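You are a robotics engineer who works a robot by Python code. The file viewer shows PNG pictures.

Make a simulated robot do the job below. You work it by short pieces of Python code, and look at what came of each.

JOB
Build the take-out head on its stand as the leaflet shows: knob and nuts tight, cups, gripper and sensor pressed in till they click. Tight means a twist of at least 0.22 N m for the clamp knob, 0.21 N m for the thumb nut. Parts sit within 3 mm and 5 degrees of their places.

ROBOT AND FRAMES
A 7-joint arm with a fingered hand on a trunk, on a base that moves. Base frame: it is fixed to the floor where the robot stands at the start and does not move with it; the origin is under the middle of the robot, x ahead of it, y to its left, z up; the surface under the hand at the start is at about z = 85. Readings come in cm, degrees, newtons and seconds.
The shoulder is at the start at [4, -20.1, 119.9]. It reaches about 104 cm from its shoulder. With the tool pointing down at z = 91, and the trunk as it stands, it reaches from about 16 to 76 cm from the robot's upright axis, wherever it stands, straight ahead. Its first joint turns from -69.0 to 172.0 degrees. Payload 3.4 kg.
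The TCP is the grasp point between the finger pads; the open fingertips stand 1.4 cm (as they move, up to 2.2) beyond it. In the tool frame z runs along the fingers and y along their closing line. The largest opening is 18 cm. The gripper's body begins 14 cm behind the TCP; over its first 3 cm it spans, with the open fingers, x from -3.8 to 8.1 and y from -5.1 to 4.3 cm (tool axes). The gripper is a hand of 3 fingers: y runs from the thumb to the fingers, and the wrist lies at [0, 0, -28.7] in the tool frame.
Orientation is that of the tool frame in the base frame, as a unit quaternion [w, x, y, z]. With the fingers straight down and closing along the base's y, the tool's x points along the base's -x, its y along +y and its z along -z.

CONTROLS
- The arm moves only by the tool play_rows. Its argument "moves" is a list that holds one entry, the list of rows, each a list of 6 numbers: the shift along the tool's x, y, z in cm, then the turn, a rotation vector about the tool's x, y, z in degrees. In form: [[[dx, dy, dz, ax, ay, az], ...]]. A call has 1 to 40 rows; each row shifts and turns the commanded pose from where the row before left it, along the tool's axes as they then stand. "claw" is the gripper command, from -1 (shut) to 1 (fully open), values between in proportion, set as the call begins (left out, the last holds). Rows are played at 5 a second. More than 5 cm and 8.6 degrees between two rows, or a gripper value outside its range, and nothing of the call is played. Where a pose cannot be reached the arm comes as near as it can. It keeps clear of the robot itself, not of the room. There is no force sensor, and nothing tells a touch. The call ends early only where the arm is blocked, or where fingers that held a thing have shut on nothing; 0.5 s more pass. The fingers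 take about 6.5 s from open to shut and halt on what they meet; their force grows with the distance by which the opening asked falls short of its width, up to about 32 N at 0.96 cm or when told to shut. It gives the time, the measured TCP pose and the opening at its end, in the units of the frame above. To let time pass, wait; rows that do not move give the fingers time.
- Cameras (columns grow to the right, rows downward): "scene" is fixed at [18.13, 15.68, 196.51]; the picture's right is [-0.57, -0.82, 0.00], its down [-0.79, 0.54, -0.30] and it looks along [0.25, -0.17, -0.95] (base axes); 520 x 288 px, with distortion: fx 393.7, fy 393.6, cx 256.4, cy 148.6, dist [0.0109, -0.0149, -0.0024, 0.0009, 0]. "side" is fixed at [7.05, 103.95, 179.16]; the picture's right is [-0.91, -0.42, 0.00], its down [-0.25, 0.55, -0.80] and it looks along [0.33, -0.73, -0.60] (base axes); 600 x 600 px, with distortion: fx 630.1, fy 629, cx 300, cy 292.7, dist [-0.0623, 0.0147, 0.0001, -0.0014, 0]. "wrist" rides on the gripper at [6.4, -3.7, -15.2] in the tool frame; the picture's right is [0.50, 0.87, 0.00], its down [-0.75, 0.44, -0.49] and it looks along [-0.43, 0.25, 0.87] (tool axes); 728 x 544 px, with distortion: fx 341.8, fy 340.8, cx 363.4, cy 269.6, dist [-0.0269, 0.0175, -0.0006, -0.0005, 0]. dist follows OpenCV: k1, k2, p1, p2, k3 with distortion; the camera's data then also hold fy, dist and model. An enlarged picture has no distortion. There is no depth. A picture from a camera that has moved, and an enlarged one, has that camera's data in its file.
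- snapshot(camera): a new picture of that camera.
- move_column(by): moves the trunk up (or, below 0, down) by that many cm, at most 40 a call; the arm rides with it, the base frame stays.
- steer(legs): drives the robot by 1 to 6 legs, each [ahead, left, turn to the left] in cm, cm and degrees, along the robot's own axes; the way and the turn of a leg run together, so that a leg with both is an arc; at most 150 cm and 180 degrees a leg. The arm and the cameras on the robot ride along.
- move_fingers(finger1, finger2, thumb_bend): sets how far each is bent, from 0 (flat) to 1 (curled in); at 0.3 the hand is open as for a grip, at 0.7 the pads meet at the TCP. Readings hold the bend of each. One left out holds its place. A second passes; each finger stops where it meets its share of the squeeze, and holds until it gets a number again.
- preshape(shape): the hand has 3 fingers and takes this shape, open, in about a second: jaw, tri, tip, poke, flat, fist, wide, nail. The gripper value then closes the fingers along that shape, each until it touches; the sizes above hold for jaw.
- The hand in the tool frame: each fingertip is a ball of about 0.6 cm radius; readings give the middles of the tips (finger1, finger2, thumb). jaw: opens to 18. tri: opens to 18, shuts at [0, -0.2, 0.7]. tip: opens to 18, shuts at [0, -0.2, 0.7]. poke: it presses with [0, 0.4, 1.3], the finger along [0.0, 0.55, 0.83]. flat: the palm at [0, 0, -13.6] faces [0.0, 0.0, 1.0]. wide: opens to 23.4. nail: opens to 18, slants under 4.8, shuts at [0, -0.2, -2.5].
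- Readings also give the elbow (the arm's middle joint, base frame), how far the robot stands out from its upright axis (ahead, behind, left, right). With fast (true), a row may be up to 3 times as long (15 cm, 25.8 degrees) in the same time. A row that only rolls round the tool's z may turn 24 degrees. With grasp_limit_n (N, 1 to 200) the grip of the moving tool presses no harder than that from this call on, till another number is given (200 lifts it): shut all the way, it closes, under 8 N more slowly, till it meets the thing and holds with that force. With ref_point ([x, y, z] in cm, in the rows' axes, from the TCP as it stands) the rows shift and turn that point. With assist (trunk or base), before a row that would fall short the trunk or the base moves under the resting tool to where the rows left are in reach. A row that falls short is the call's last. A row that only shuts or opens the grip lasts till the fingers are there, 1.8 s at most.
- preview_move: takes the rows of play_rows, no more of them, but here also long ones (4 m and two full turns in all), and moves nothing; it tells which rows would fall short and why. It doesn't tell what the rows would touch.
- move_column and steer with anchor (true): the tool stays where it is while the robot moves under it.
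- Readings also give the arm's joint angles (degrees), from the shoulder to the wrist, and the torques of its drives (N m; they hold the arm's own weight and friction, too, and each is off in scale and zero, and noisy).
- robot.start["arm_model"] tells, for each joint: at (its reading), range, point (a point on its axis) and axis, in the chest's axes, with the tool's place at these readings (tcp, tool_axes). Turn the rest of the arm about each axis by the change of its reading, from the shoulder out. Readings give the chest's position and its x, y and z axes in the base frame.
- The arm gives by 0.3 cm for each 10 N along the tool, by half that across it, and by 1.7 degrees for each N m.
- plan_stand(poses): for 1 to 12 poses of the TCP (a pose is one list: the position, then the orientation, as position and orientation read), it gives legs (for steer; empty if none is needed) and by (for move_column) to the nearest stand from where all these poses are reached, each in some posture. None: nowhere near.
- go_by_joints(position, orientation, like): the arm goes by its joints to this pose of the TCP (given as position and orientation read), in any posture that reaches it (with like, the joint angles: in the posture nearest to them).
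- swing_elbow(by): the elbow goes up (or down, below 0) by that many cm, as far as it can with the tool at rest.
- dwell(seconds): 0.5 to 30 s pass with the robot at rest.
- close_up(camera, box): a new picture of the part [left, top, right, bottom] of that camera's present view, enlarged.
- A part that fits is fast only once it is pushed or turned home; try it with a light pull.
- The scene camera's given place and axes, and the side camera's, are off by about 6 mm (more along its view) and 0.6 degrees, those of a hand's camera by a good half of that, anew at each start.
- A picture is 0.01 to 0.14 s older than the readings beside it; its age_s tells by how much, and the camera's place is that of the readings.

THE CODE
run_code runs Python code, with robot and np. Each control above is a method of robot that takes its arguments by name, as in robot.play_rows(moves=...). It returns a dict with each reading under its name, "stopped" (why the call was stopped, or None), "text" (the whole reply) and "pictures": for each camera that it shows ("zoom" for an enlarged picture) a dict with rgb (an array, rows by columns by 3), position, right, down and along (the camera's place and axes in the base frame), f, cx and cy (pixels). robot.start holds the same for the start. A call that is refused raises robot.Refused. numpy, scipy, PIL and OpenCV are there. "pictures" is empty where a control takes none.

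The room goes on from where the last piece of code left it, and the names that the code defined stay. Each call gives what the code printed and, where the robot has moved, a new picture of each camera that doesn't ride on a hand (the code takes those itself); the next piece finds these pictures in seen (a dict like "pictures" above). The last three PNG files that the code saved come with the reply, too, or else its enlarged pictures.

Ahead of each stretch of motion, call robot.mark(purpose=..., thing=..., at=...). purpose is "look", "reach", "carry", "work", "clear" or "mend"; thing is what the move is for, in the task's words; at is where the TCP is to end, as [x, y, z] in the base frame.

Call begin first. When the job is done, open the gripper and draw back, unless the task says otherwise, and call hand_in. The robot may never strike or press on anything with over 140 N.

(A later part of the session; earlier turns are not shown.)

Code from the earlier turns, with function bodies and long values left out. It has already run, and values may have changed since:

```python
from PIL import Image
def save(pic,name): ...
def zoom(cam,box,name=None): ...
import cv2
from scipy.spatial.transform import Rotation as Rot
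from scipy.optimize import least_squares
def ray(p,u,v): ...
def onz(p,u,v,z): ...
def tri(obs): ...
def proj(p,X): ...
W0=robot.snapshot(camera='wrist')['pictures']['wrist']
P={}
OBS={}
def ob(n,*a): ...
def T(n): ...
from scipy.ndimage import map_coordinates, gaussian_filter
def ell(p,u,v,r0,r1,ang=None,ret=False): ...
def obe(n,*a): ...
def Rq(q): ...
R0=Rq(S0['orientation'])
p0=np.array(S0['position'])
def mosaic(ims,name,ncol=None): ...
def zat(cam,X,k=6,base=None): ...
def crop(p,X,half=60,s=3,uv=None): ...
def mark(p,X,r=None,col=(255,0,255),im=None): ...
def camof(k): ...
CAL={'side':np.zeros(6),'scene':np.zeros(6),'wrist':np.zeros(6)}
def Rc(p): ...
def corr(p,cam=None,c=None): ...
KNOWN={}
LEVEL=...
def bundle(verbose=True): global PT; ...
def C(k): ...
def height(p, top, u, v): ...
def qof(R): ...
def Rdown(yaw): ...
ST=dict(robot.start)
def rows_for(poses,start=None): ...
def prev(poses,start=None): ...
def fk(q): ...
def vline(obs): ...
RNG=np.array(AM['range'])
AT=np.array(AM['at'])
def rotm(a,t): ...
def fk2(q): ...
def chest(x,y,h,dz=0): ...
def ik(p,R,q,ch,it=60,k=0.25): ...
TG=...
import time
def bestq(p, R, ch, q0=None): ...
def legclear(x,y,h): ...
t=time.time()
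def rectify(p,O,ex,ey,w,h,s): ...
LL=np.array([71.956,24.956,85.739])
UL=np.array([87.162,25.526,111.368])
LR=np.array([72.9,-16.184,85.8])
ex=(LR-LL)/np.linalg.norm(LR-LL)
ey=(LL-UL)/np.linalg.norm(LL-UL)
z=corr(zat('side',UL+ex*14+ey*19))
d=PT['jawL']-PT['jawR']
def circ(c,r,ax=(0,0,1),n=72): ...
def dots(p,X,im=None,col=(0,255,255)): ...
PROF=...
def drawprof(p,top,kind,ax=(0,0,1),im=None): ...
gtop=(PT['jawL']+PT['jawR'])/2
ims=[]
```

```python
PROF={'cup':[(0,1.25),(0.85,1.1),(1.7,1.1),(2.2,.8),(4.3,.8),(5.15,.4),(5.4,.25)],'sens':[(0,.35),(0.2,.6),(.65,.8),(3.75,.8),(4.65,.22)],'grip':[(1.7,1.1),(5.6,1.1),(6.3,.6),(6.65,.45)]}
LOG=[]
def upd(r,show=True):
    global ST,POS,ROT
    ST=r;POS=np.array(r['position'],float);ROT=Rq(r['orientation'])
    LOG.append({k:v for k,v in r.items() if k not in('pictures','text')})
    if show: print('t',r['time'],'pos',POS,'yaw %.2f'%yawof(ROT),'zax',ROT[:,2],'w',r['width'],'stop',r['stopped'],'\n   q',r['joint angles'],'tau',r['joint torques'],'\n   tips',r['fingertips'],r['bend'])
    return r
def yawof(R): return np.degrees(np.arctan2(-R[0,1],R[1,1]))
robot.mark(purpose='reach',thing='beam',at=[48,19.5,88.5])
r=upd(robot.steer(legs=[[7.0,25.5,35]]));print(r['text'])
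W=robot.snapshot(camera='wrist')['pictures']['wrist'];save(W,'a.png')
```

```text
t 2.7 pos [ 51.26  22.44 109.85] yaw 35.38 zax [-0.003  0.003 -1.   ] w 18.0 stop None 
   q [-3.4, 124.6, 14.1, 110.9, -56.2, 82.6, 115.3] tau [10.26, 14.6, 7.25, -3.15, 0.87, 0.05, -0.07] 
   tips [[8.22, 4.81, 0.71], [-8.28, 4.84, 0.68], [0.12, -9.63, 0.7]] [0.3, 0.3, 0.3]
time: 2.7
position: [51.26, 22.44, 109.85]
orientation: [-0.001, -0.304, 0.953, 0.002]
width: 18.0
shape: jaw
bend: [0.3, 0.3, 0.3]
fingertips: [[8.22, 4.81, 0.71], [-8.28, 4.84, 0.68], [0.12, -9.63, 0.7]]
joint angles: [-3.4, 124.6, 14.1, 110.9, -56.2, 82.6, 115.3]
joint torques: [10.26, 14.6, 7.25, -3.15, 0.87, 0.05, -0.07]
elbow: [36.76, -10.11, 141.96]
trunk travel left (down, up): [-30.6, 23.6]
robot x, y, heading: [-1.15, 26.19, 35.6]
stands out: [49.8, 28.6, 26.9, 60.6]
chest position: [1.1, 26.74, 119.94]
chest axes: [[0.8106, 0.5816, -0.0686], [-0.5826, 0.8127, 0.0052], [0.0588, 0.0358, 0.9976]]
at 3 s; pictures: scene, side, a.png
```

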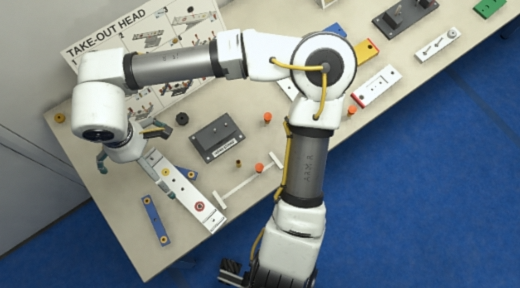

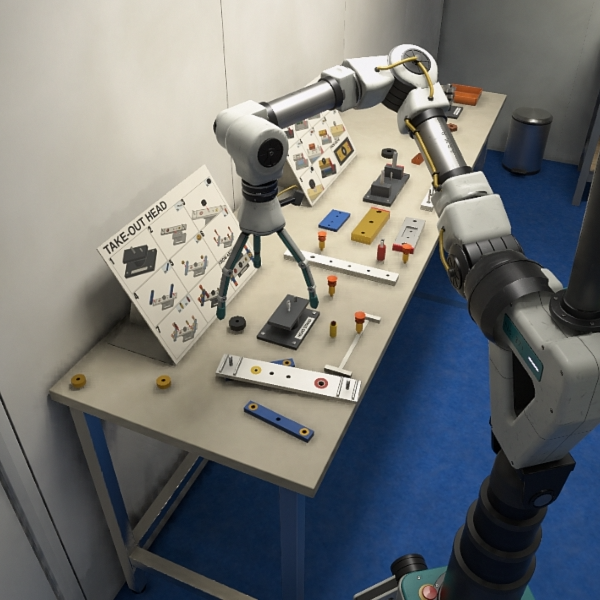

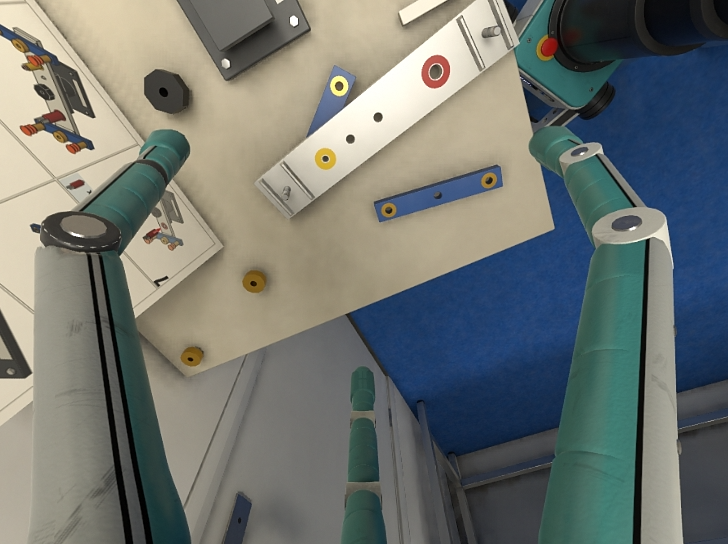

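```python
def unit(v): v=np.array(v,float);return v/np.linalg.norm(v)
def basis(n):
    n=unit(n);e1=unit(np.cross([0,1,0],n));return e1,np.cross(n,e1)
def onplane(p,uv,c,n):
    out=[]
    for u,v in np.atleast_2d(uv):
        o,d=ray(p,u,v);out.append(o+d*np.dot(c-o,n)/np.dot(d,n))
    return np.array(out)
def sample(im,uv): return np.stack([map_coordinates(im[...,i],[uv[:,1],uv[:,0]],order=1,mode='nearest') for i in range(3)],1)
def fitcirc(p,c,r,n=(0,0,1),search=0.5,band=0.08):
    """circle of radius r in plane (c,n); coarse search then edge fit. p corrected picture"""
    im=gaussian_filter(p['rgb'].astype(float),(0.7,0.7,0));n=unit(n);e1,e2=basis(n);c=np.array(c,float)
    A=np.linspace(0,2*np.pi,72,endpoint=False);D=np.outer(np.cos(A),e1)+np.outer(np.sin(A),e2)
    if search:
        g=np.arange(-search,search+1e-6,0.04);G=np.array([a*e1+b*e2 for a in g for b in g]);Dd=D[::2]
        a=sample(im,proj(p,(c+G[:,None]+Dd*(r-0.05)).reshape(-1,3)));b=sample(im,proj(p,(c+G[:,None]+Dd*(r+0.05)).reshape(-1,3)))
        sc=np.sqrt(np.linalg.norm(a-b,axis=1)).reshape(len(G),-1).mean(1);c=c+G[sc.argmax()]
    for it in range(2):
        rr=np.linspace(r-band,r+band,41)
        v=sample(im,proj(p,(c+D[:,None]*rr[None,:,None]).reshape(-1,3))).reshape(72,41,3)
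        g=np.linalg.norm(gaussian_filter(np.gradient(v,axis=1),(0,1.5,0)),axis=2);k=g.argmax(1);gm=g.max(1)
        ok=(k>0)&(k<40)&(gm>0.15*np.percentile(gm,75))
        xy=np.c_[np.cos(A),np.sin(A)][ok]*rr[k][ok,None]
        s=least_squares(lambda x:np.linalg.norm(xy-x[:2],axis=1)-x[2],[0,0,r],loss='cauchy',f_scale=0.008)
        c=c+s.x[0]*e1+s.x[1]*e2;r=s.x[2];q=(np.abs(s.fun)<0.015).sum()/72
    return c,r,q
bn=unit(np.cross(PT['bc4']-PT['bc1'],PT['bc2']-PT['bc3']));bn*=np.sign(bn[2]);print('beam normal',bn)
UP=np.array([0,0,1.])
LM={'bYel':(1.15,bn),'bRed':(1.4,bn),'bMid':(.47,bn),'bPin':(.47,bn),'a1A':(.9,UP),'a2A':(.9,UP),'a2B':(.9,UP),'a2M':(.47,UP),'knob':(.4,UP),'nutNear':(.4,UP),'nutFar':(.4,UP)}
VIEW={}  # pic key -> view id
VC={0:np.zeros(6)};VP={0:(p0,R0)};NV=0
for k in P:
    if camof(k)=='wrist': VIEW[k]=0
def observe(names,search=0.5,show='b.png'):
    global NV,W
    NV+=1;VC[NV]=np.zeros(6);VP[NV]=(POS.copy(),ROT.copy());ims=[]
    W=robot.snapshot(camera='wrist')['pictures']['wrist'];W['cam']='wrist'
    for n in names:
        r,nn=LM[n];u,v=proj(corr(W),PT[n])
        if not(8<u<720 and 8<v<536): continue
        d=np.dot(PT[n]-W['position'],W['along']);k=float(np.clip(544/(3.2*(r+search)*W['f']/d),2,6))
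        z=zat('wrist',PT[n],k,corr(W));c,rr,q=fitcirc(corr(z),PT[n],r,nn,search)
        print(n,c-PT[n],round(rr,3),round(q,2))
        zc=corr(z);h=int(min(260,2.0*r*z['f']/d));cc=crop(zc,c,h,120/h);ims.append(dots(cc,circ(c,rr,nn)))
        if q>0.55:
            key=f'w{NV}_{n}';P[key]=z;VIEW[key]=NV;ob(n,(key,*proj(zc,c)))
    if show and ims: mosaic(ims,show,4)
observe(list(LM))
print(ROT.T@(W['position']-POS),R0.T@(W0['position']-p0));print(ROT.T@Rc(W),R0.T@Rc(W0))
```

```text
beam normal [-0.057  0.079  0.995]
bYel [ 0.018  0.147 -0.011] 1.141 1.0
bRed [ 0.122  0.178 -0.007] 1.433 1.0
bMid [ 0.056  0.156 -0.009] 0.485 1.0
bPin [ 0.034  0.154 -0.01 ] 0.474 1.0
a1A [0.043 0.192 0.   ] 0.889 1.0
a2A [0.054 0.093 0.   ] 0.89 1.0
a2B [0.129 0.074 0.   ] 0.888 1.0
a2M [0.102 0.062 0.   ] 0.478 0.79
knob [-0.058  0.227  0.   ] 0.428 1.0
nutNear [-0.024  0.09   0.   ] 0.428 1.0
nutFar [0.005 0.08  0.   ] 0.427 1.0
[  6.266  -3.646 -15.292] [  6.33   -3.52  -15.164]
[[ 0.502 -0.753 -0.425]
 [ 0.865  0.438  0.244]
 [ 0.002 -0.49   0.872]] [[ 0.499 -0.754 -0.428]
 [ 0.867  0.435  0.244]
 [ 0.002 -0.492  0.87 ]]
at 3 s; pictures: b.png
```

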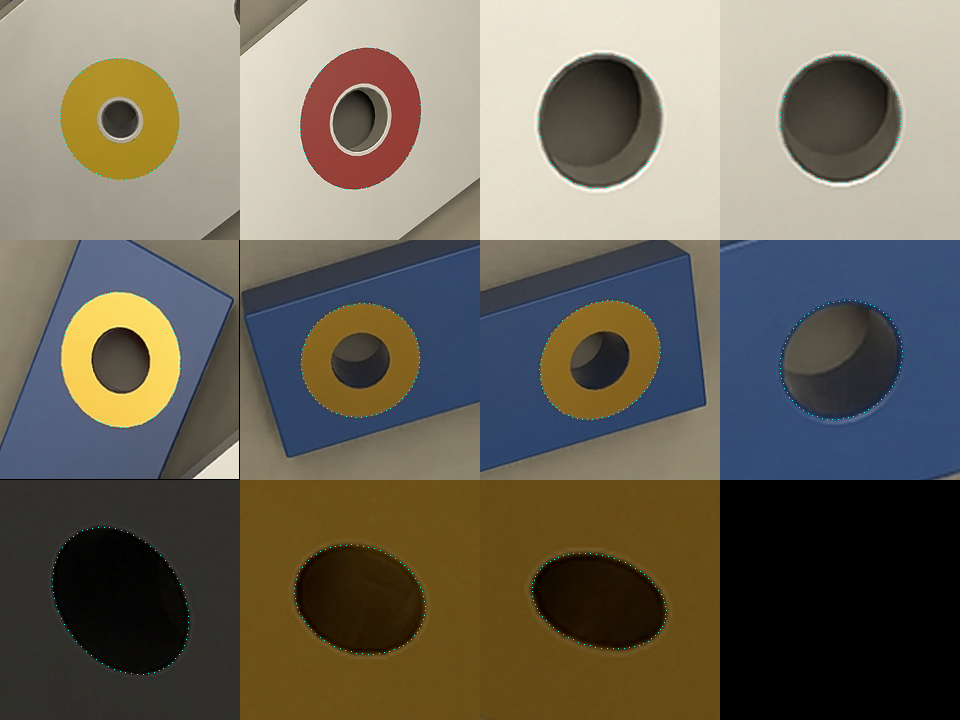

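```python
np.set_printoptions(precision=4)
for w in (W0,W): print(w['position'],w['right'],w['down'],w['along'])
np.set_printoptions(precision=3)
TCAM=np.array([6.4,-3.7,-15.2])
al=unit([-0.4925*np.cos(np.radians(30)),0.4925*0.5,0.8703]);ri=np.array([0.5,np.cos(np.radians(30)),0]);RCAM=np.array([ri,np.cross(al,ri),al]).T
def toolof(p):
    R=Rc(p)@RCAM.T;return np.array(p['position'])-R@TCAM,R
for w in (W0,W): a,b=toolof(w);print(a,yawof(b),b[:,2])
from scipy.sparse import lil_matrix
DIST=[]
def vcorr(p,c):
    # view correction: shift and turn (base axes) about the TCP
    t,_=toolof(p);M=Rot.from_rotvec(np.radians(c[3:])).as_matrix();q=dict(p)
    q['position']=t+c[:3]+M@(np.array(p['position'])-t);q['right'],q['down'],q['along']=(M@Rc(p)).T;return q
def C(k):
    p=P[k]
    if camof(k)=='wrist': p=vcorr(p,VC[VIEW[k]])
    return corr(p,camof(k))
SV=np.array([.05,.05,.05,.1,.1,.1])
def bundle(verbose=False):
    global PT
    names=[n for n in OBS if len(OBS[n])>=2];ix={n:i for i,n in enumerate(names)}
    X0=np.array([PT[n] if n in PT else tri([(C(k),u,v) for k,u,v in OBS[n]])[0] for n in names])
    cams=['side','scene','wrist'];views=sorted({VIEW[k] for n in names for k,_,_ in OBS[n] if k in VIEW});nv=len(views)
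    rows=[]
    for i,n in enumerate(names):
        for k,u,v in OBS[n]:
            p=P[k];R=Rc(p);o,d=ray(p,u,v)
            dc=np.linalg.solve(np.array([p['right'],p['down'],p['along']]).T,d)
            rows.append((i,cams.index(camof(k)),o,R,dc[:2]/dc[2],min(p['f'],4000),views.index(VIEW[k]) if k in VIEW else nv,toolof(p)[0]))
    I,Cc,O,RR,XY,F,V,TT=[np.array([r[j] for r in rows]) for j in range(8)]
    sig=np.array([[.45,.45,.8,.45,.45,.45]]*2+[[.25,.25,.4,.25,.25,.25]]);n0=18+6*nv
    def res(x):
        c=x[:18].reshape(3,6);vc=np.r_[x[18:n0].reshape(-1,6),np.zeros((1,6))];X=x[n0:].reshape(-1,3)
        dR=Rot.from_rotvec(np.radians(c[:,3:])).as_matrix();M=Rot.from_rotvec(np.radians(vc[:,3:])).as_matrix()
        Y=np.einsum('nji,nj->ni',M[V],X[I]-TT-vc[V,:3])+TT
        l=np.einsum('nji,nj->ni',RR,Y-O)-c[Cc,:3]
        l=np.einsum('nji,nj->ni',dR[Cc],l)
        r=[((l[:,:2]/l[:,2:]-XY)*F[:,None]/0.6).ravel(),(c/sig).ravel(),(vc[:-1]/SV).ravel(),(X-X0).ravel()/5]
        for n,(x_,s) in KNOWN.items(): r.append((X[ix[n]]-x_)/s)
        for g in LEVEL:
            z=np.array([X[ix[n],2] for n in g if n in ix]);r.append((z-z.mean())/0.02)
        for a,b,d in DIST:
            if a in ix and b in ix: r.append([(np.linalg.norm(X[ix[a]]-X[ix[b]])-d)/0.01])
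        return np.concatenate(r)
    s=least_squares(res,np.r_[np.concatenate([CAL[c] for c in cams]+[VC[v] for v in views]),X0.ravel()],loss='soft_l1',f_scale=2,max_nfev=25)
    for j,c in enumerate(cams): CAL[c]=s.x[6*j:6*j+6]
    for j,v in enumerate(views): VC[v]=s.x[18+6*j:24+6*j]
    PT.update(dict(zip(names,s.x[n0:].reshape(-1,3))))
    rr=s.fun[:2*len(I)].reshape(-1,2)*0.6
    print('wrist cal',CAL['wrist'],'rms px %.2f'%np.sqrt((rr**2).mean()),{v:VC[v] for v in views[-3:]})
    if verbose:
        for i,n in enumerate(names):
            if verbose is True or n in verbose: print(n,PT[n],np.linalg.norm(rr[I==i],axis=1).round(1))
bundle(['stud_top','pin_top','bYel','bRed','bMid','bPin','bc1','bc2','bc3','bc4','a1A','a2A','a2B','a2M','knob','nutNear','nutFar'])
for a,b in [('a2A','a2B'),('bYel','bRed'),('bMid','bPin'),('stud_top','pin_top'),('bStudY','bStudR'),('bc1','bc2'),('bc1','bc3')]: print(a,b,np.linalg.norm((PT[a]-PT[b])[:3 if a!='stud_top' else 2]))
```

```text
[ 34.22 -36.84 125.21] [-0.4986  0.8668  0.0003] [0.7549 0.4341 0.4916] [ 0.426   0.2454 -0.8708]
[ 48.31  15.79 125.13] [-0.9099  0.4147  0.0018] [0.362  0.792  0.4916] [ 0.2025  0.4481 -0.8708]
[ 40.61  -33.154 110.002] -0.09016611002156517 [-0.001 -0.    -1.   ]
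[ 51.341  22.517 109.923] 35.4968467290116 [-0.002 -0.    -1.   ]
wrist cal [ 0.128  0.025 -0.248  0.179  0.2    0.48 ] rms px 0.26 {0: array([ 0.002,  0.009, -0.042,  0.002, -0.034, -0.041]), 1: array([-0.002, -0.007,  0.047, -0.027,  0.089,  0.004])}
stud_top [55.679  3.055 92.73 ] [0.1 0.1 0. ]
pin_top [55.723 -0.546 91.546] [0.7 0.4 0.4]
bYel [54.707 21.005 87.354] [0.1 0.  0.1]
bPin [51.382 20.329 87.196] [0.2 0.1 0.1]
bMid [47.871 19.615 87.039] [0.2 0.  0.1]
bRed [41.032 18.245 86.756] [0.5 0.1 0.2]
a1A [50.26  15.362 86.405] [0.4 0.1 0.1]
a2A [50.826 29.605 86.399] [0.1 0.1 0. ]
a2M [44.893 30.375 86.381] [0.4 0.2 0.3]
a2B [38.96  31.166 86.4  ] [0.2 0.3 0.1]
bc1 [61.938 25.252 87.372] [0.2 0.3]
bc2 [62.977 19.861 87.872] [0.3 0.5]
bc3 [32.689 19.406 86.168] [0.2 0.4]
bc4 [33.784 13.945 86.658] [0.1 0.1]
nutFar [87.271 38.581 86.775] [0.1 0.6 0.2]
nutNear [70.964 31.281 86.778] [0.1 0.1 0. ]
knob [66.23   8.502 87.274] [0.4 0.  0.3 0.2]
a2A a2B 11.968712620805357
bYel bRed 13.963851254767105
bMid bPin 3.5871058570744268
stud_top pin_top 3.601135277331994
bStudY bStudR 24.930911698849727
bc1 bc2 5.512822384089358
bc1 bc3 29.851782640375173
at 3 s; pictures: none, as the robot has not moved
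```

```python
DIST[:]=[('a2A','a2B',12.0),('bYel','bRed',14.0)]
bundle(['bMid','stud_top'])
CMD=[np.array([51.3,22.48,109.95]),Rdown(35.45)]
def curve(way,v=4.0,w=8.3,acc=1.0,rnd=3.0,start=None,vend=None):
    """way: list of (p,R); smooth, eased list of poses"""
    pts=[start or CMD]+[(np.array(p,float),R) for p,R in way];Ps=[];Qs=[]
    for (a,A),(b,B) in zip(pts[:-1],pts[1:]):
        rv=Rot.from_matrix(A.T@B).as_rotvec();L=max(np.linalg.norm(b-a),np.degrees(np.linalg.norm(rv))*v/w);n=max(2,int(L/0.02))
        t=np.arange(n)/n;Ps.append(a+np.outer(t,b-a));Qs.append((Rot.from_matrix(A)*Rot.from_rotvec(np.outer(t,rv))).as_quat())
    Ps=np.vstack(Ps+[pts[-1][0]]);Qs=np.vstack(Qs+[Rot.from_matrix(pts[-1][1]).as_quat()])
    for i in range(1,len(Qs)):
        if Qs[i]@Qs[i-1]<0: Qs[i]*=-1
    Y=np.c_[Ps,Qs];m=min(int(rnd/0.02),len(Y)-1)
    if len(way)>1 and m>1:
        Z=np.vstack([2*Y[0]-Y[m:0:-1],Y,2*Y[-1]-Y[-2:-m-2:-1]]);k=np.ones(2*m+1)/(2*m+1)
        Y=np.stack([np.convolve(Z[:,j],k,'valid') for j in range(7)],1)
    Q=Rot.from_quat(Y[:,3:]);ds=np.maximum(np.linalg.norm(np.diff(Y[:,:3],axis=0),axis=1),np.degrees((Q[:-1].inv()*Q[1:]).magnitude())*v/w)
    s=np.r_[0,np.cumsum(ds+1e-9)];n=1
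    while True:
        i=np.arange(n);sp=np.minimum(v,acc*np.minimum(i+0.7,n-i-0.3))
        if sp.sum()>=s[-1]: break
        n+=1
    si=np.cumsum(sp)*s[-1]/sp.sum();Yi=np.stack([np.interp(si,s,Y[:,j]) for j in range(7)],1)
    return [(y[:3],Rot.from_quat(y[3:]).as_matrix()) for y in Yi]
def clawof(wd): return float(np.clip(wd/9-1,-1,1))
def play(poses,width=None,check=True,pad=0,show=True,**kw):
    global CMD
    rows=rows_for(poses)+[[0.]*6]*pad
    assert len(rows)<=40,len(rows)
    if check:
        t=robot.preview_move(moves=[rows])['text']
        if 'fall short' in t and 'would fall short: row' in t: print(t);raise Exception('short')
    if width is not None: kw['claw']=clawof(width)
    r=upd(robot.play_rows(moves=[rows],**kw),show)
    if poses: CMD=[poses[-1][0].copy(),poses[-1][1].copy()]
    if r['stopped'] or 'short' in r['text']: print('!!!',r['text'])
    if show: print('   read-cmd',POS-CMD[0],np.degrees(Rot.from_matrix(ROT@CMD[1].T).as_rotvec()))
    LOG[-1]['cmd']=(CMD[0].copy(),CMD[1].copy())
    return r
def go(way,width=None,v=4.0,w=8.3,acc=1.0,rnd=3.0,**kw): return play(curve(way,v,w,acc,rnd),width,**kw)
bn=unit(np.cross(PT['bc4']-PT['bc1'],PT['bc2']-PT['bc3']));bn*=np.sign(bn[2])
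bx=unit(PT['bYel']-PT['bRed']);bn=unit(bn-bx*(bn@bx))
Rb=np.array([bx,np.cross(-bn,bx),-bn]).T;print(Rb,yawof(Rb))
Gb=PT['bMid']+Rb[:,1]*1.12+bn*(1.5-0.35);print(Gb)
robot.mark(purpose='reach',thing='beam',at=list(map(float,Gb)))
ps=curve([(Gb+bn*4.5,Rb)]);print(len(ps),robot.preview_move(moves=[rows_for(ps)])['text'])
play(ps,10.8)
observe(list(LM));save(W,'a.png')
```

```text
wrist cal [ 0.082  0.059 -0.245  0.165  0.206  0.469] rms px 0.27 {0: array([-0.01 , -0.004, -0.045, -0.018, -0.028, -0.048]), 1: array([ 0.003,  0.01 ,  0.051, -0.006,  0.1  ,  0.012])}
stud_top [55.751  3.081 92.685] [0.1 0.1 0. ]
bMid [47.928 19.666 86.973] [0.2 0.1 0.1]
[[ 0.979  0.193  0.06 ]
 [ 0.198 -0.977 -0.079]
 [ 0.043  0.089 -0.995]] -168.79765390025833
[48.076 18.663 88.218]
23 every row is in reach
fingertips at the last pose, as now bent (base frame): [[56.8, 15.9, 92.9], [40.5, 12.6, 92.2], [45.8, 28.3, 91.3]]
t 8.5 pos [47.74 18.92 92.76] yaw -168.73 zax [ 0.06  -0.074 -0.995] w 10.89 stop None 
   q [-20.6, 108.2, 19.5, 126.9, -84.7, 79.1, -22.3] tau [10.57, 14.03, 8.0, -0.03, 0.86, 0.12, -0.06] 
   tips [[5.19, 2.99, 0.8], [-5.18, 2.98, 0.78], [0.04, -6.01, 0.81]] [0.46, 0.46, 0.46]
   read-cmd [-0.068 -0.1    0.064] [0.281 0.01  0.07 ]
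bYel [ 0.162  0.124 -0.   ] 1.151 1.0
bRed [0.151 0.101 0.001] 1.453 1.0
bMid [ 0.161  0.118 -0.   ] 0.493 1.0
bPin [0.166 0.121 0.   ] 0.483 0.97
a1A [0.167 0.109 0.   ] 0.9 1.0
a2A [0.144 0.125 0.   ] 0.899 1.0
a2B [0.128 0.108 0.   ] 0.899 1.0
a2M [0.136 0.133 0.   ] 0.478 0.79
knob [0.2   0.134 0.   ] 0.433 1.0
at 9 s; pictures: scene, side, b.png, a.png
```

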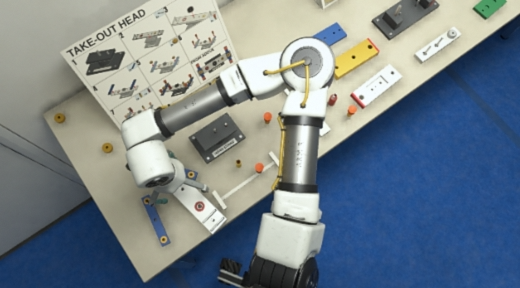

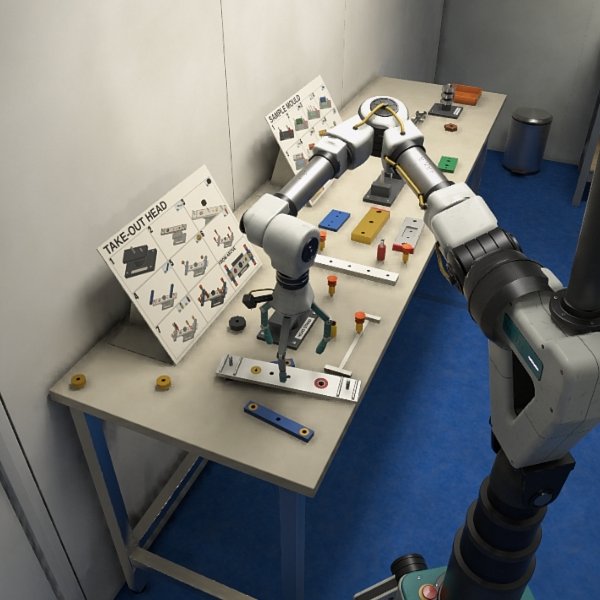

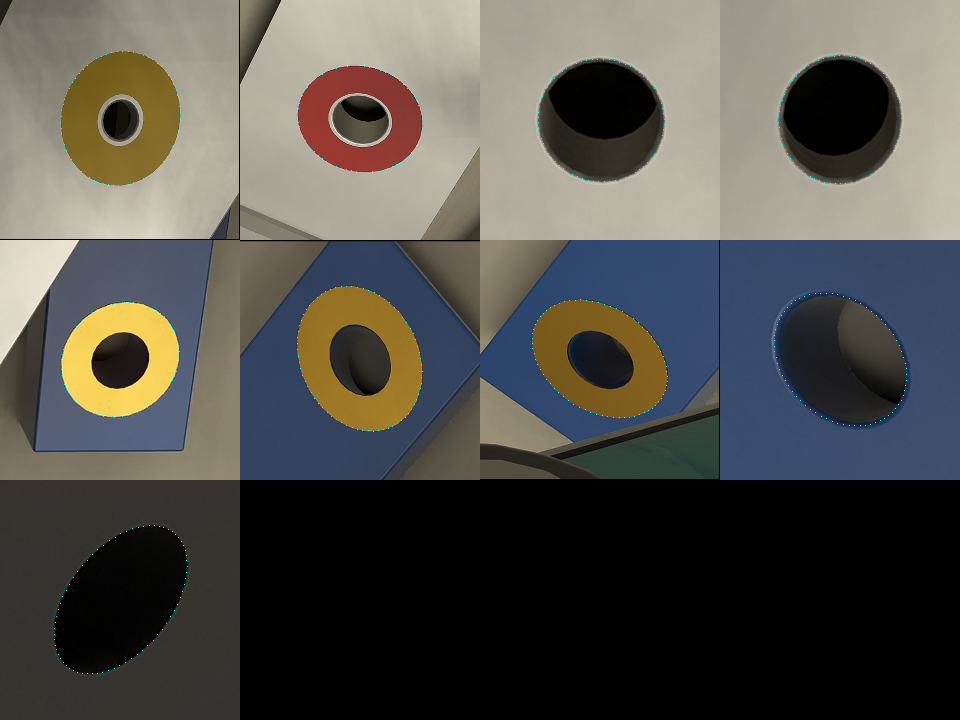

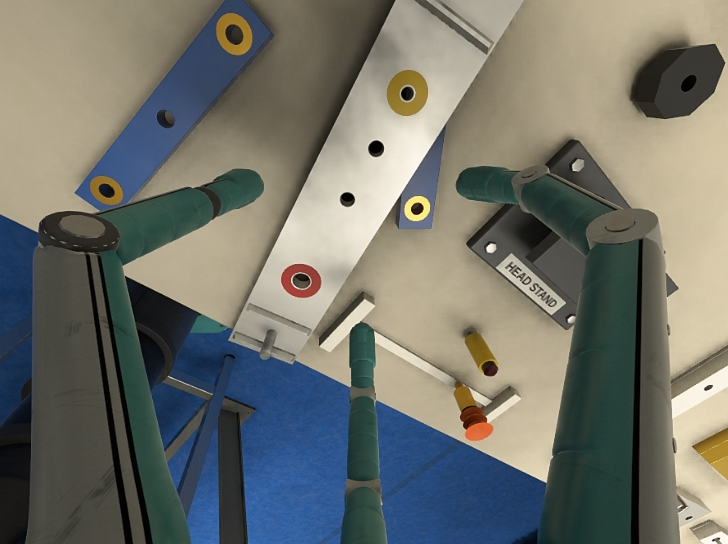

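```python
bundle(['stud_top','pin_top','bYel','bRed','bMid','bPin','a1A','a2A','a2B','a2M','knob','nutNear','nutFar'])
def truetool(v=None):
    v=NV if v is None else v;k=[k for k in VIEW if VIEW[k]==v][0]
    return toolof(vcorr(P[k],VC[v]))
a,b=toolof(W);print('cam-derived',a-CMD[0],np.degrees(Rot.from_matrix(b@CMD[1].T).as_rotvec()))
tp=np.array(ST['fingertips'])@CMD[1].T+CMD[0]
z=corr(zat('side',CMD[0]+[0,0,1],5));Image.fromarray(mark(z,tp,0.6)).save('a.png')
z=corr(zat('scene',CMD[0]+[0,0,0],4));Image.fromarray(mark(z,tp,0.6)).save('b.png')
z=zat('wrist',[55,4,87],3,corr(W));P['w2_stand']=z;VIEW['w2_stand']=2
Image.fromarray(mark(C('w2_stand'),[PT[n] for n in ['boltNL','boltFL','topNL']])).save('c.png')
```

```text
wrist cal [ 0.061  0.135 -0.196  0.158  0.201  0.485] rms px 0.26 {0: array([-0.02 ,  0.003, -0.042, -0.007, -0.022, -0.017]), 1: array([ 0.009,  0.003,  0.069, -0.017,  0.086,  0.041]), 2: array([-0.011, -0.006, -0.013, -0.001, -0.004, -0.061])}
stud_top [55.83   3.139 92.681] [0.1 0.1 0. ]
pin_top [55.876 -0.469 91.494] [0.7 0.4 0.4]
bYel [54.849 21.129 87.295] [0.1 0.  0.  0.1]
bPin [51.521 20.451 87.129] [0.1 0.1 0.2 0.1]
bMid [47.999 19.734 86.969] [0.2 0.  0.2 0.1]
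bRed [41.142 18.356 86.69 ] [0.4 0.2 0.3 0. ]
a1A [50.395 15.47  86.344] [0.3 0.1 0.2 0.1]
a2A [50.955 29.744 86.337] [0.1 0.2 0.2 0.1]
a2M [45.006 30.527 86.322] [0.2 0.1 0.7 0.2]
a2B [39.058 31.304 86.338] [0.3 0.3 0.1 0.1]
nutFar [87.484 38.767 86.726] [0.1 0.5 0.2]
nutNear [71.14  31.439 86.727] [0.1 0.1 0. ]
knob [66.407  8.604 87.212] [0.5 0.1 0.3 0.1 0. ]
cam-derived [-0.031  0.117  0.118] [ 0.228 -0.041  0.188]
at 9 s; pictures: a.png, b.png, c.png
```

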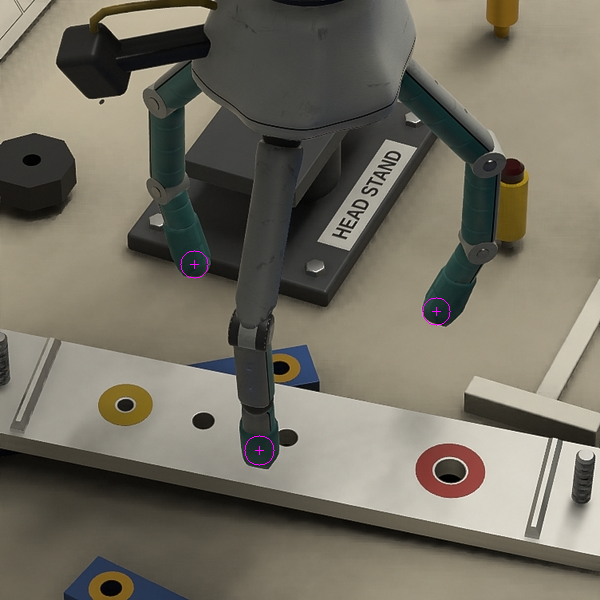

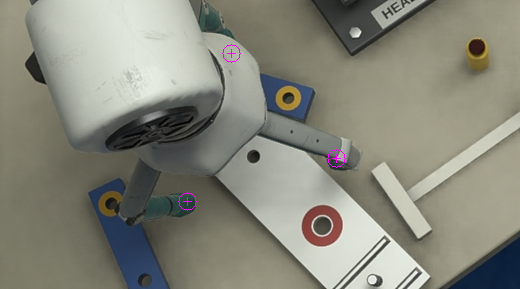

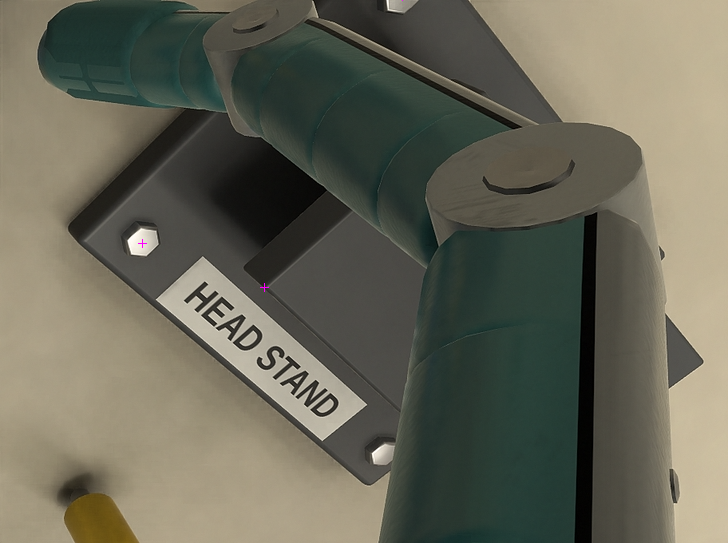

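```python
bx=unit(PT['bYel']-PT['bRed']);bn=unit(bn-bx*(bn@bx));Rb=np.array([bx,np.cross(-bn,bx),-bn]).T
Gb=PT['bMid']+Rb[:,1]*1.12+bn*(0.8-0.33)-[0,0,0.07];print(Gb)
go([(Gb,Rb)],9.8,v=1.5,acc=0.5)
observe(list(LM));save(W,'a.png')
tp=np.array(ST['fingertips'])@CMD[1].T+CMD[0]
z=corr(zat('side',CMD[0],6));save(z,'b.png')
z=zoom('wrist',[250,130,500,320],'c.png')
```

```text
[48.188 18.677 87.467]
t 10.4 pos [48.02 18.66 87.65] yaw -168.73 zax [ 0.06  -0.076 -0.995] w 9.81 stop None 
   q [-28.2, 108.7, 18.5, 126.1, -90.2, 72.7, -20.8] tau [12.21, 12.76, 7.19, 0.83, 0.55, 0.16, -0.15] 
   tips [[4.84, 2.87, 0.66], [-4.8, 2.8, 0.7], [0.0, -5.47, 0.76]] [0.48, 0.48, 0.48]
   read-cmd [-0.168 -0.017  0.183] [0.166 0.011 0.056]
bYel [-0.072 -0.072  0.002] 1.146 1.0
bRed [-0.049 -0.062  0.002] 1.451 1.0
bMid [-0.056 -0.064  0.002] 0.491 0.99
bPin [-0.063 -0.074  0.002] 0.483 0.96
a1A [-0.067 -0.06   0.   ] 0.897 1.0
a2A [-0.058 -0.088  0.   ] 0.895 0.75
a2B [-0.027 -0.091  0.   ] 0.903 0.72
a2M [-0.041 -0.092  0.   ] 0.473 0.92
at 10 s; pictures: scene, side, a.png, b.png, c.png
```

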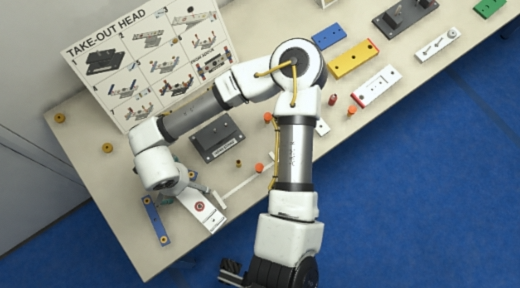

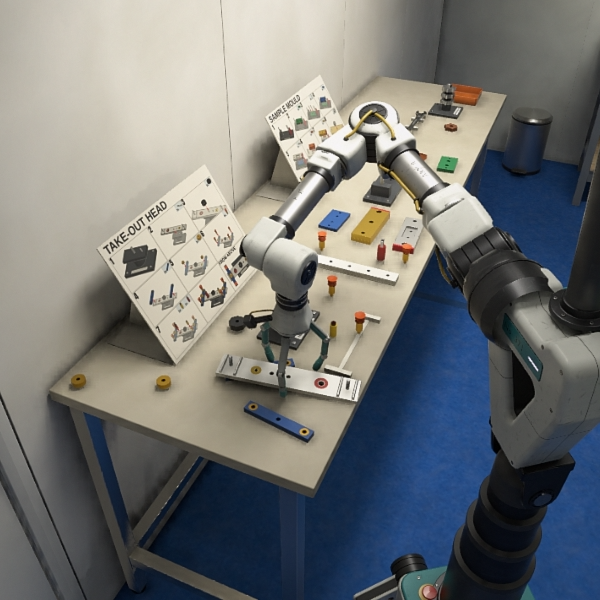

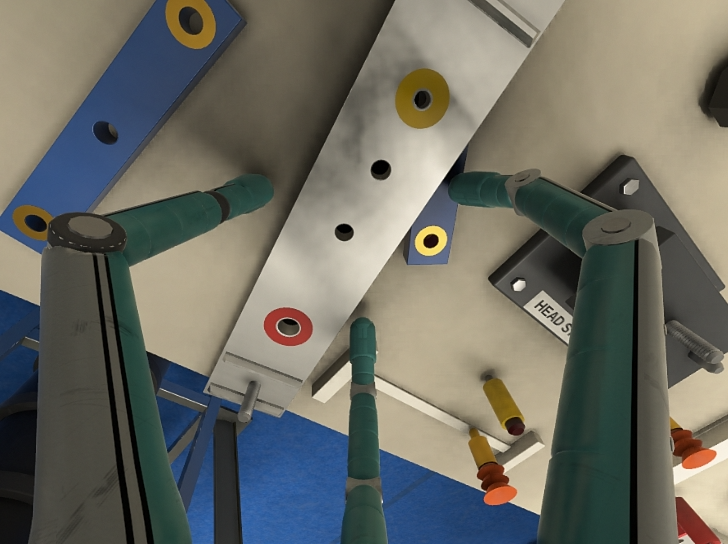

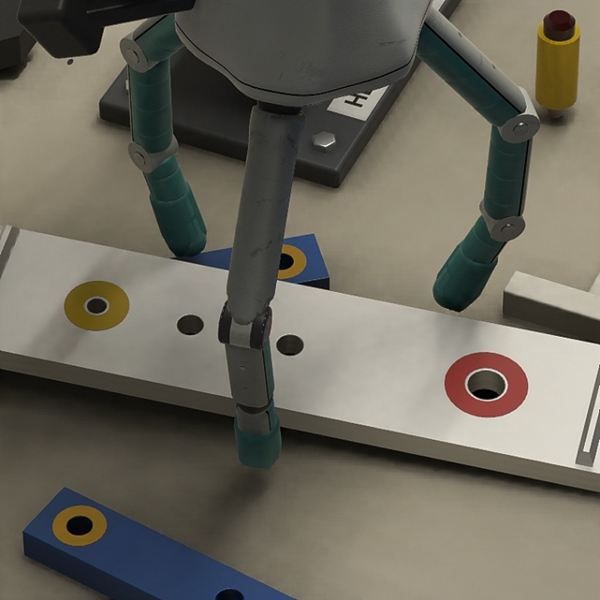

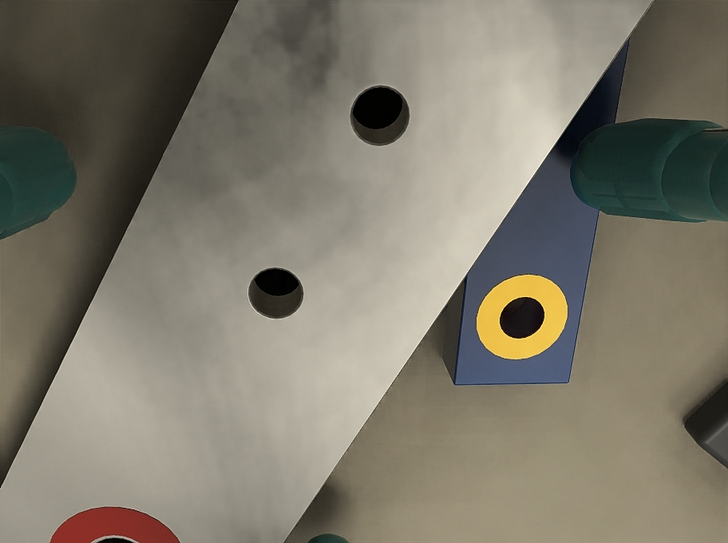

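```python
z=zat('wrist',PT['stud_top'],5,corr(W));P['w3_stud']=z;VIEW['w3_stud']=3
z=zat('wrist',[55,8,87],3,corr(W));P['w3_stand']=z;VIEW['w3_stand']=3
z=zat('wrist',[42,0,89],3.5,corr(W));P['w3_sens']=z;VIEW['w3_sens']=3
bundle(['bMid'])
a,b=truetool();print('true-cmd',a-CMD[0],np.degrees(Rot.from_matrix(b@CMD[1].T).as_rotvec()),'bMid in tool',b.T@(PT['bMid']-a))
m=b.T@(PT['bMid']-a);d=m-np.array([0,-1.12,0.33]);print(d)
assert np.abs(d).max()<0.35
play([(CMD[0]+CMD[1]@d,CMD[1])],0,pad=7)
W=robot.snapshot(camera='wrist')['pictures']['wrist'];save(W,'a.png')
z=corr(zat('side',CMD[0],6));save(z,'b.png')
Image.fromarray(mark(C('w3_stud'),[PT['stud_top']])).save('c.png')
```

```text
wrist cal [ 0.066  0.115 -0.214  0.16   0.191  0.48 ] rms px 0.26 {1: array([ 0.007,  0.006,  0.057, -0.019,  0.094,  0.034]), 2: array([-0.043, -0.043, -0.024, -0.028, -0.002, -0.068]), 3: array([0.034, 0.038, 0.02 , 0.025, 0.008, 0.021])}
bMid [47.986 19.712 86.96 ] [0.3 0.  0.2 0.  0.1]
true-cmd [-0.103  0.075  0.16 ] [0.161 0.025 0.067] bMid in tool [ 0.065 -1.015  0.585]
[0.065 0.105 0.255]
t 12.5 pos [48.17 18.63 87.4 ] yaw -168.73 zax [ 0.06  -0.074 -0.995] w 7.19 stop None 
   q [-28.2, 108.5, 18.3, 126.1, -90.5, 72.6, -20.9] tau [10.86, 13.6, 7.34, 0.69, 0.89, -0.07, -0.11] 
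   tips [[3.01, 2.03, 0.73], [-3.58, 2.14, 0.71], [-0.02, -4.57, 0.8]] [0.57, 0.54, 0.53]
   read-cmd [-0.118  0.063  0.174] [0.279 0.022 0.059]
at 13 s; pictures: scene, side, a.png, b.png, c.png
```

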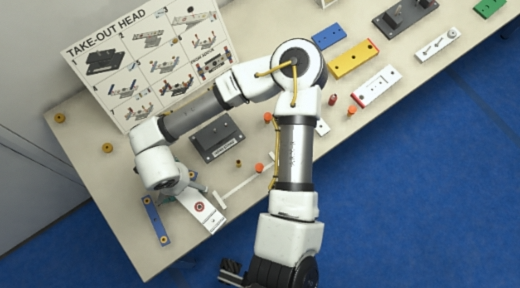

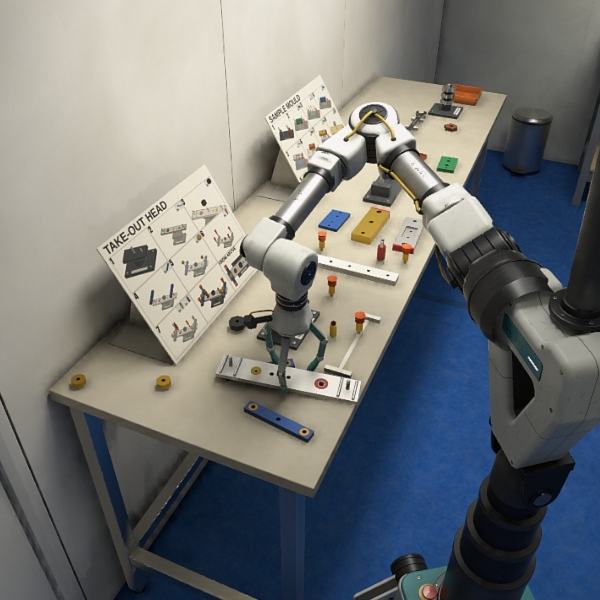

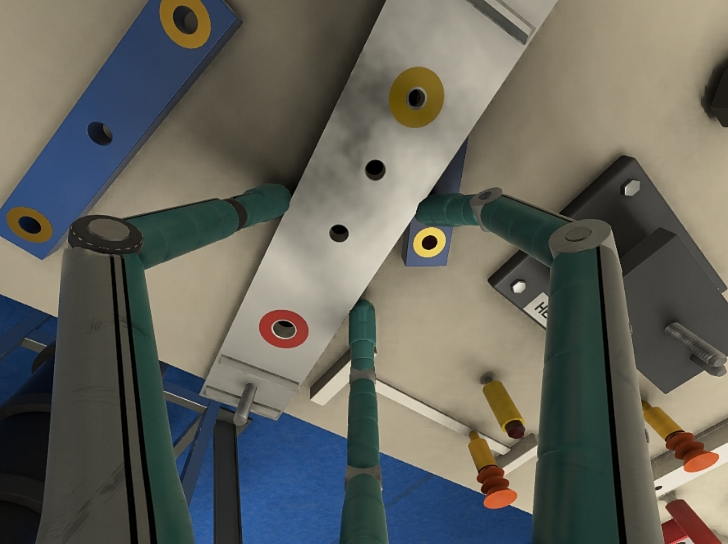

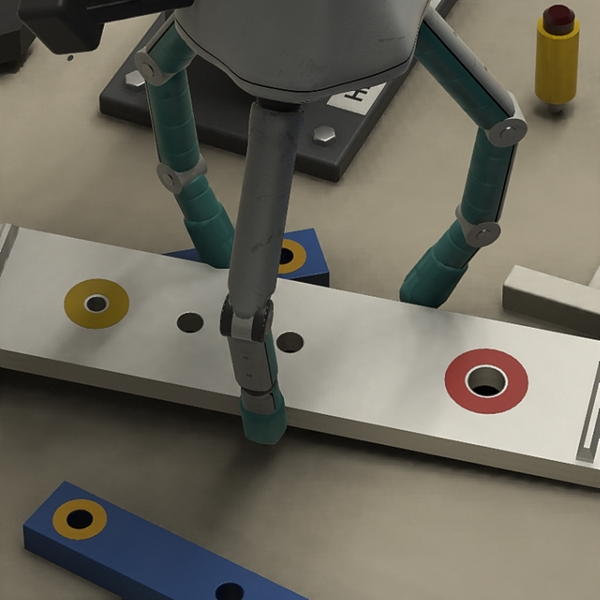

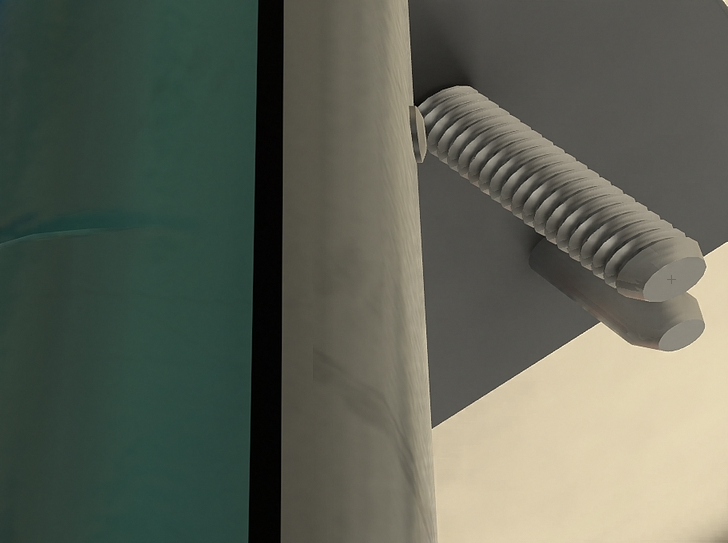

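```python
ob('stud_top',('w3_stud',669.5,281.5));ob('pin_top',('w3_stud',682,335))
BM={'bYel':(np.array([7.0,0,0]),1.148),'bRed':(np.array([-7.0,0,0]),1.45),'bMid':(np.array([0.,0,0]),.49),'bPin':(np.array([3.6,0,0]),.483)}
def snapw():
    global W
    W=robot.snapshot(camera='wrist')['pictures']['wrist'];W['cam']='wrist';return W
def intool(p):
    q=dict(p);q['position']=TCAM.copy();q['right'],q['down'],q['along']=RCAM.T;return corr(q,'wrist')
def zt(X,k=4):  # zoom at a tool-frame point; picture in tool frame
    return intool(zat('wrist',X,k,intool(W)))
def edgepts(p,a,b,nrm,band=0.15,n=40):
    im=gaussian_filter(p['rgb'].astype(float),(0.7,0.7,0));t=np.linspace(0,1,n);rr=np.linspace(-band,band,61)
    X=(a+np.outer(t,b-a))[:,None]+rr[None,:,None]*nrm;uv=proj(p,X.reshape(-1,3));v=sample(im,uv).reshape(n,61,3)
    g=np.linalg.norm(gaussian_filter(np.gradient(v,axis=1),(0,1.5,0)),axis=2);k=g.argmax(1);uv=uv.reshape(n,61,2)[np.arange(n),k]
    ok=(k>0)&(k<60)&(uv[:,0]>2)&(uv[:,1]>2)&(uv[:,0]<im.shape[1]-3)&(uv[:,1]<im.shape[0]-3)
    return uv[ok]
def platepose(model,c,R,edges,search=0.5,show='b.png'):
    """pose (tool frame) of a flat part: origin c, axes R (z = into the part, along tool z)"""
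    snapw();data=[];ims=[]
    for n,(m,r) in model.items():
        z=zt(c+R@m,4 if r>1 else 6);cc,rr,q=fitcirc(z,c+R@m,r,-R[:,2],search);print(n,cc,round(rr,3),round(q,2))
        if q>0.45: data.append(('c',z,proj(z,circ(cc,rr,R[:,2],12)),m,r))
    def solve(c,R):
        def f(x):
            Q=Rot.from_rotvec(x[3:]).as_matrix()@R;o=c+x[:3];out=[x[3:]*0.02]
            for kind,z,uv,m,r in data:
                L=(onplane(z,uv,o,Q[:,2])-o)@Q
                if kind=='c': d=np.linalg.norm(L-m,axis=1);out.append(d-d.mean())
                else: out.append(L[:,1]-r)
            return np.concatenate(out)
        s=least_squares(f,np.zeros(6),loss='soft_l1',f_scale=0.01);return c+s.x[:3],Rot.from_rotvec(s.x[3:]).as_matrix()@R,np.median(np.abs(s.fun))
    c,R,e=solve(c,R)
    for x0,x1,y in edges:
        z=zt(c+R@[(x0+x1)/2,y,0],3);uv=edgepts(z,c+R@[x0,y,0],c+R@[x1,y,0],R[:,1],0.1,8)
        if len(uv): data.append(('e',z,uv,None,y))
    if edges: c,R,e=solve(c,R)
    print('in tool',c,np.degrees(Rot.from_matrix(R).as_rotvec()),'res',round(e,4));return c,R
cB,RB=platepose(BM,np.array([0,-1.2,0.33]),np.eye(3),[])
robot.mark(purpose='carry',thing='beam',at=[54.6,3.1,91.5])
go([(CMD[0]+[0,0,3.0],CMD[1])],v=1.0,acc=0.4)
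cB,RB=platepose(BM,cB,RB,[]);save(W,'a.png')
z=corr(zat('side',CMD[0],3));save(z,'b.png')
```

```text
bYel [ 6.97  -1.291  0.33 ] 1.148 1.0
bRed [-7.031 -1.228  0.33 ] 1.456 0.99
bMid [-0.011 -1.255  0.33 ] 0.492 0.97
bPin [ 3.578 -1.271  0.33 ] 0.482 0.82
in tool [-0.028 -1.252  0.364] [ 0.053 -0.296 -0.209] res 0.0021
t 14.4 pos [48.11 18.53 90.27] yaw -168.73 zax [ 0.06  -0.076 -0.995] w 5.52 stop None 
   q [-23.2, 107.6, 18.4, 126.4, -87.5, 76.8, -22.4] tau [12.1, 14.62, 9.25, 0.12, 1.01, 0.01, -0.05] 
   tips [[0.16, 1.6, 0.23], [-0.61, 1.62, 0.2], [-0.03, -4.61, 0.57]] [0.7, 0.68, 0.51]
   read-cmd [-0.178 -0.037  0.044] [0.166 0.011 0.056]
bYel [ 6.934 -1.382  0.4  ] 1.147 1.0
bRed [-6.956 -1.604  0.328] 1.431 0.35
bMid [-0.029 -1.49   0.364] 0.488 1.0
bPin [ 3.542 -1.433  0.382] 0.481 0.94
in tool [-0.066 -1.477  0.453] [0.149 0.343 0.802] res 0.0007
at 14 s; pictures: scene, side, a.png, b.png
```

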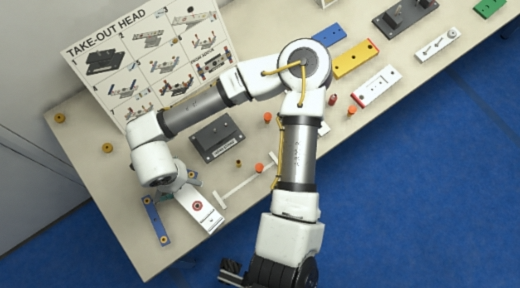

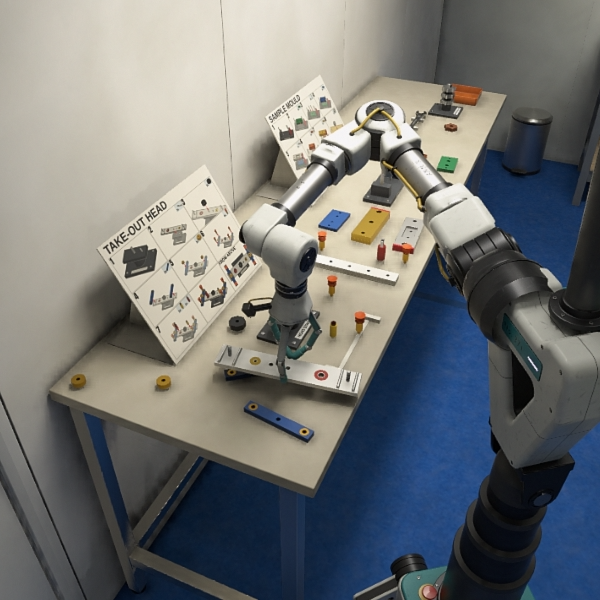

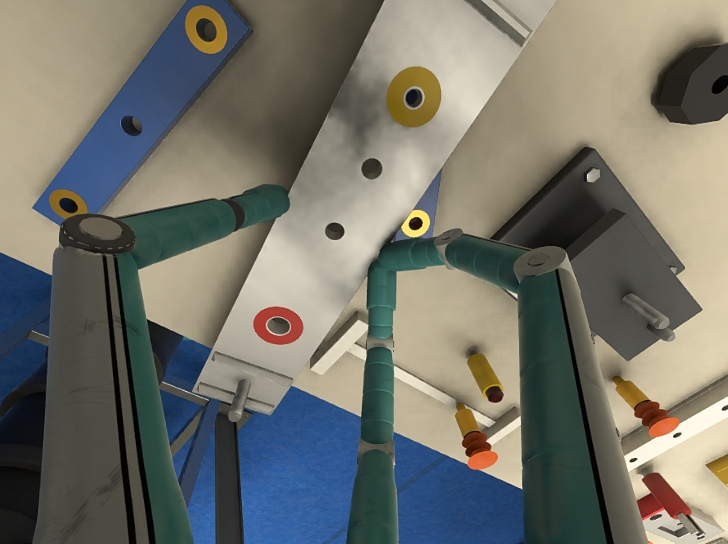

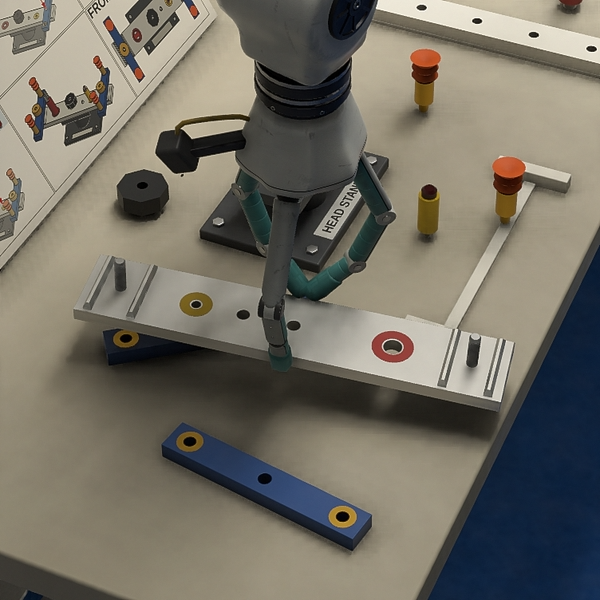

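```python
z=zt([0,-1.5,0.5],3.5);Image.fromarray(mark(z,np.array(ST['fingertips']),0.6)).save('a.png')
z=corr(zat('side',CMD[0],6));tp=np.array(ST['fingertips'])@CMD[1].T+CMD[0]+[-.1,.05,.15];c=crop(z,CMD[0]+[0,1,0],130,3.5)
mosaic([c['rgb'],mark(c,tp,0.6)],'b.png')
z=corr(zat('scene',CMD[0],6));save(z,'c.png')
```

```text
at 14 s; pictures: a.png, b.png, c.png
```

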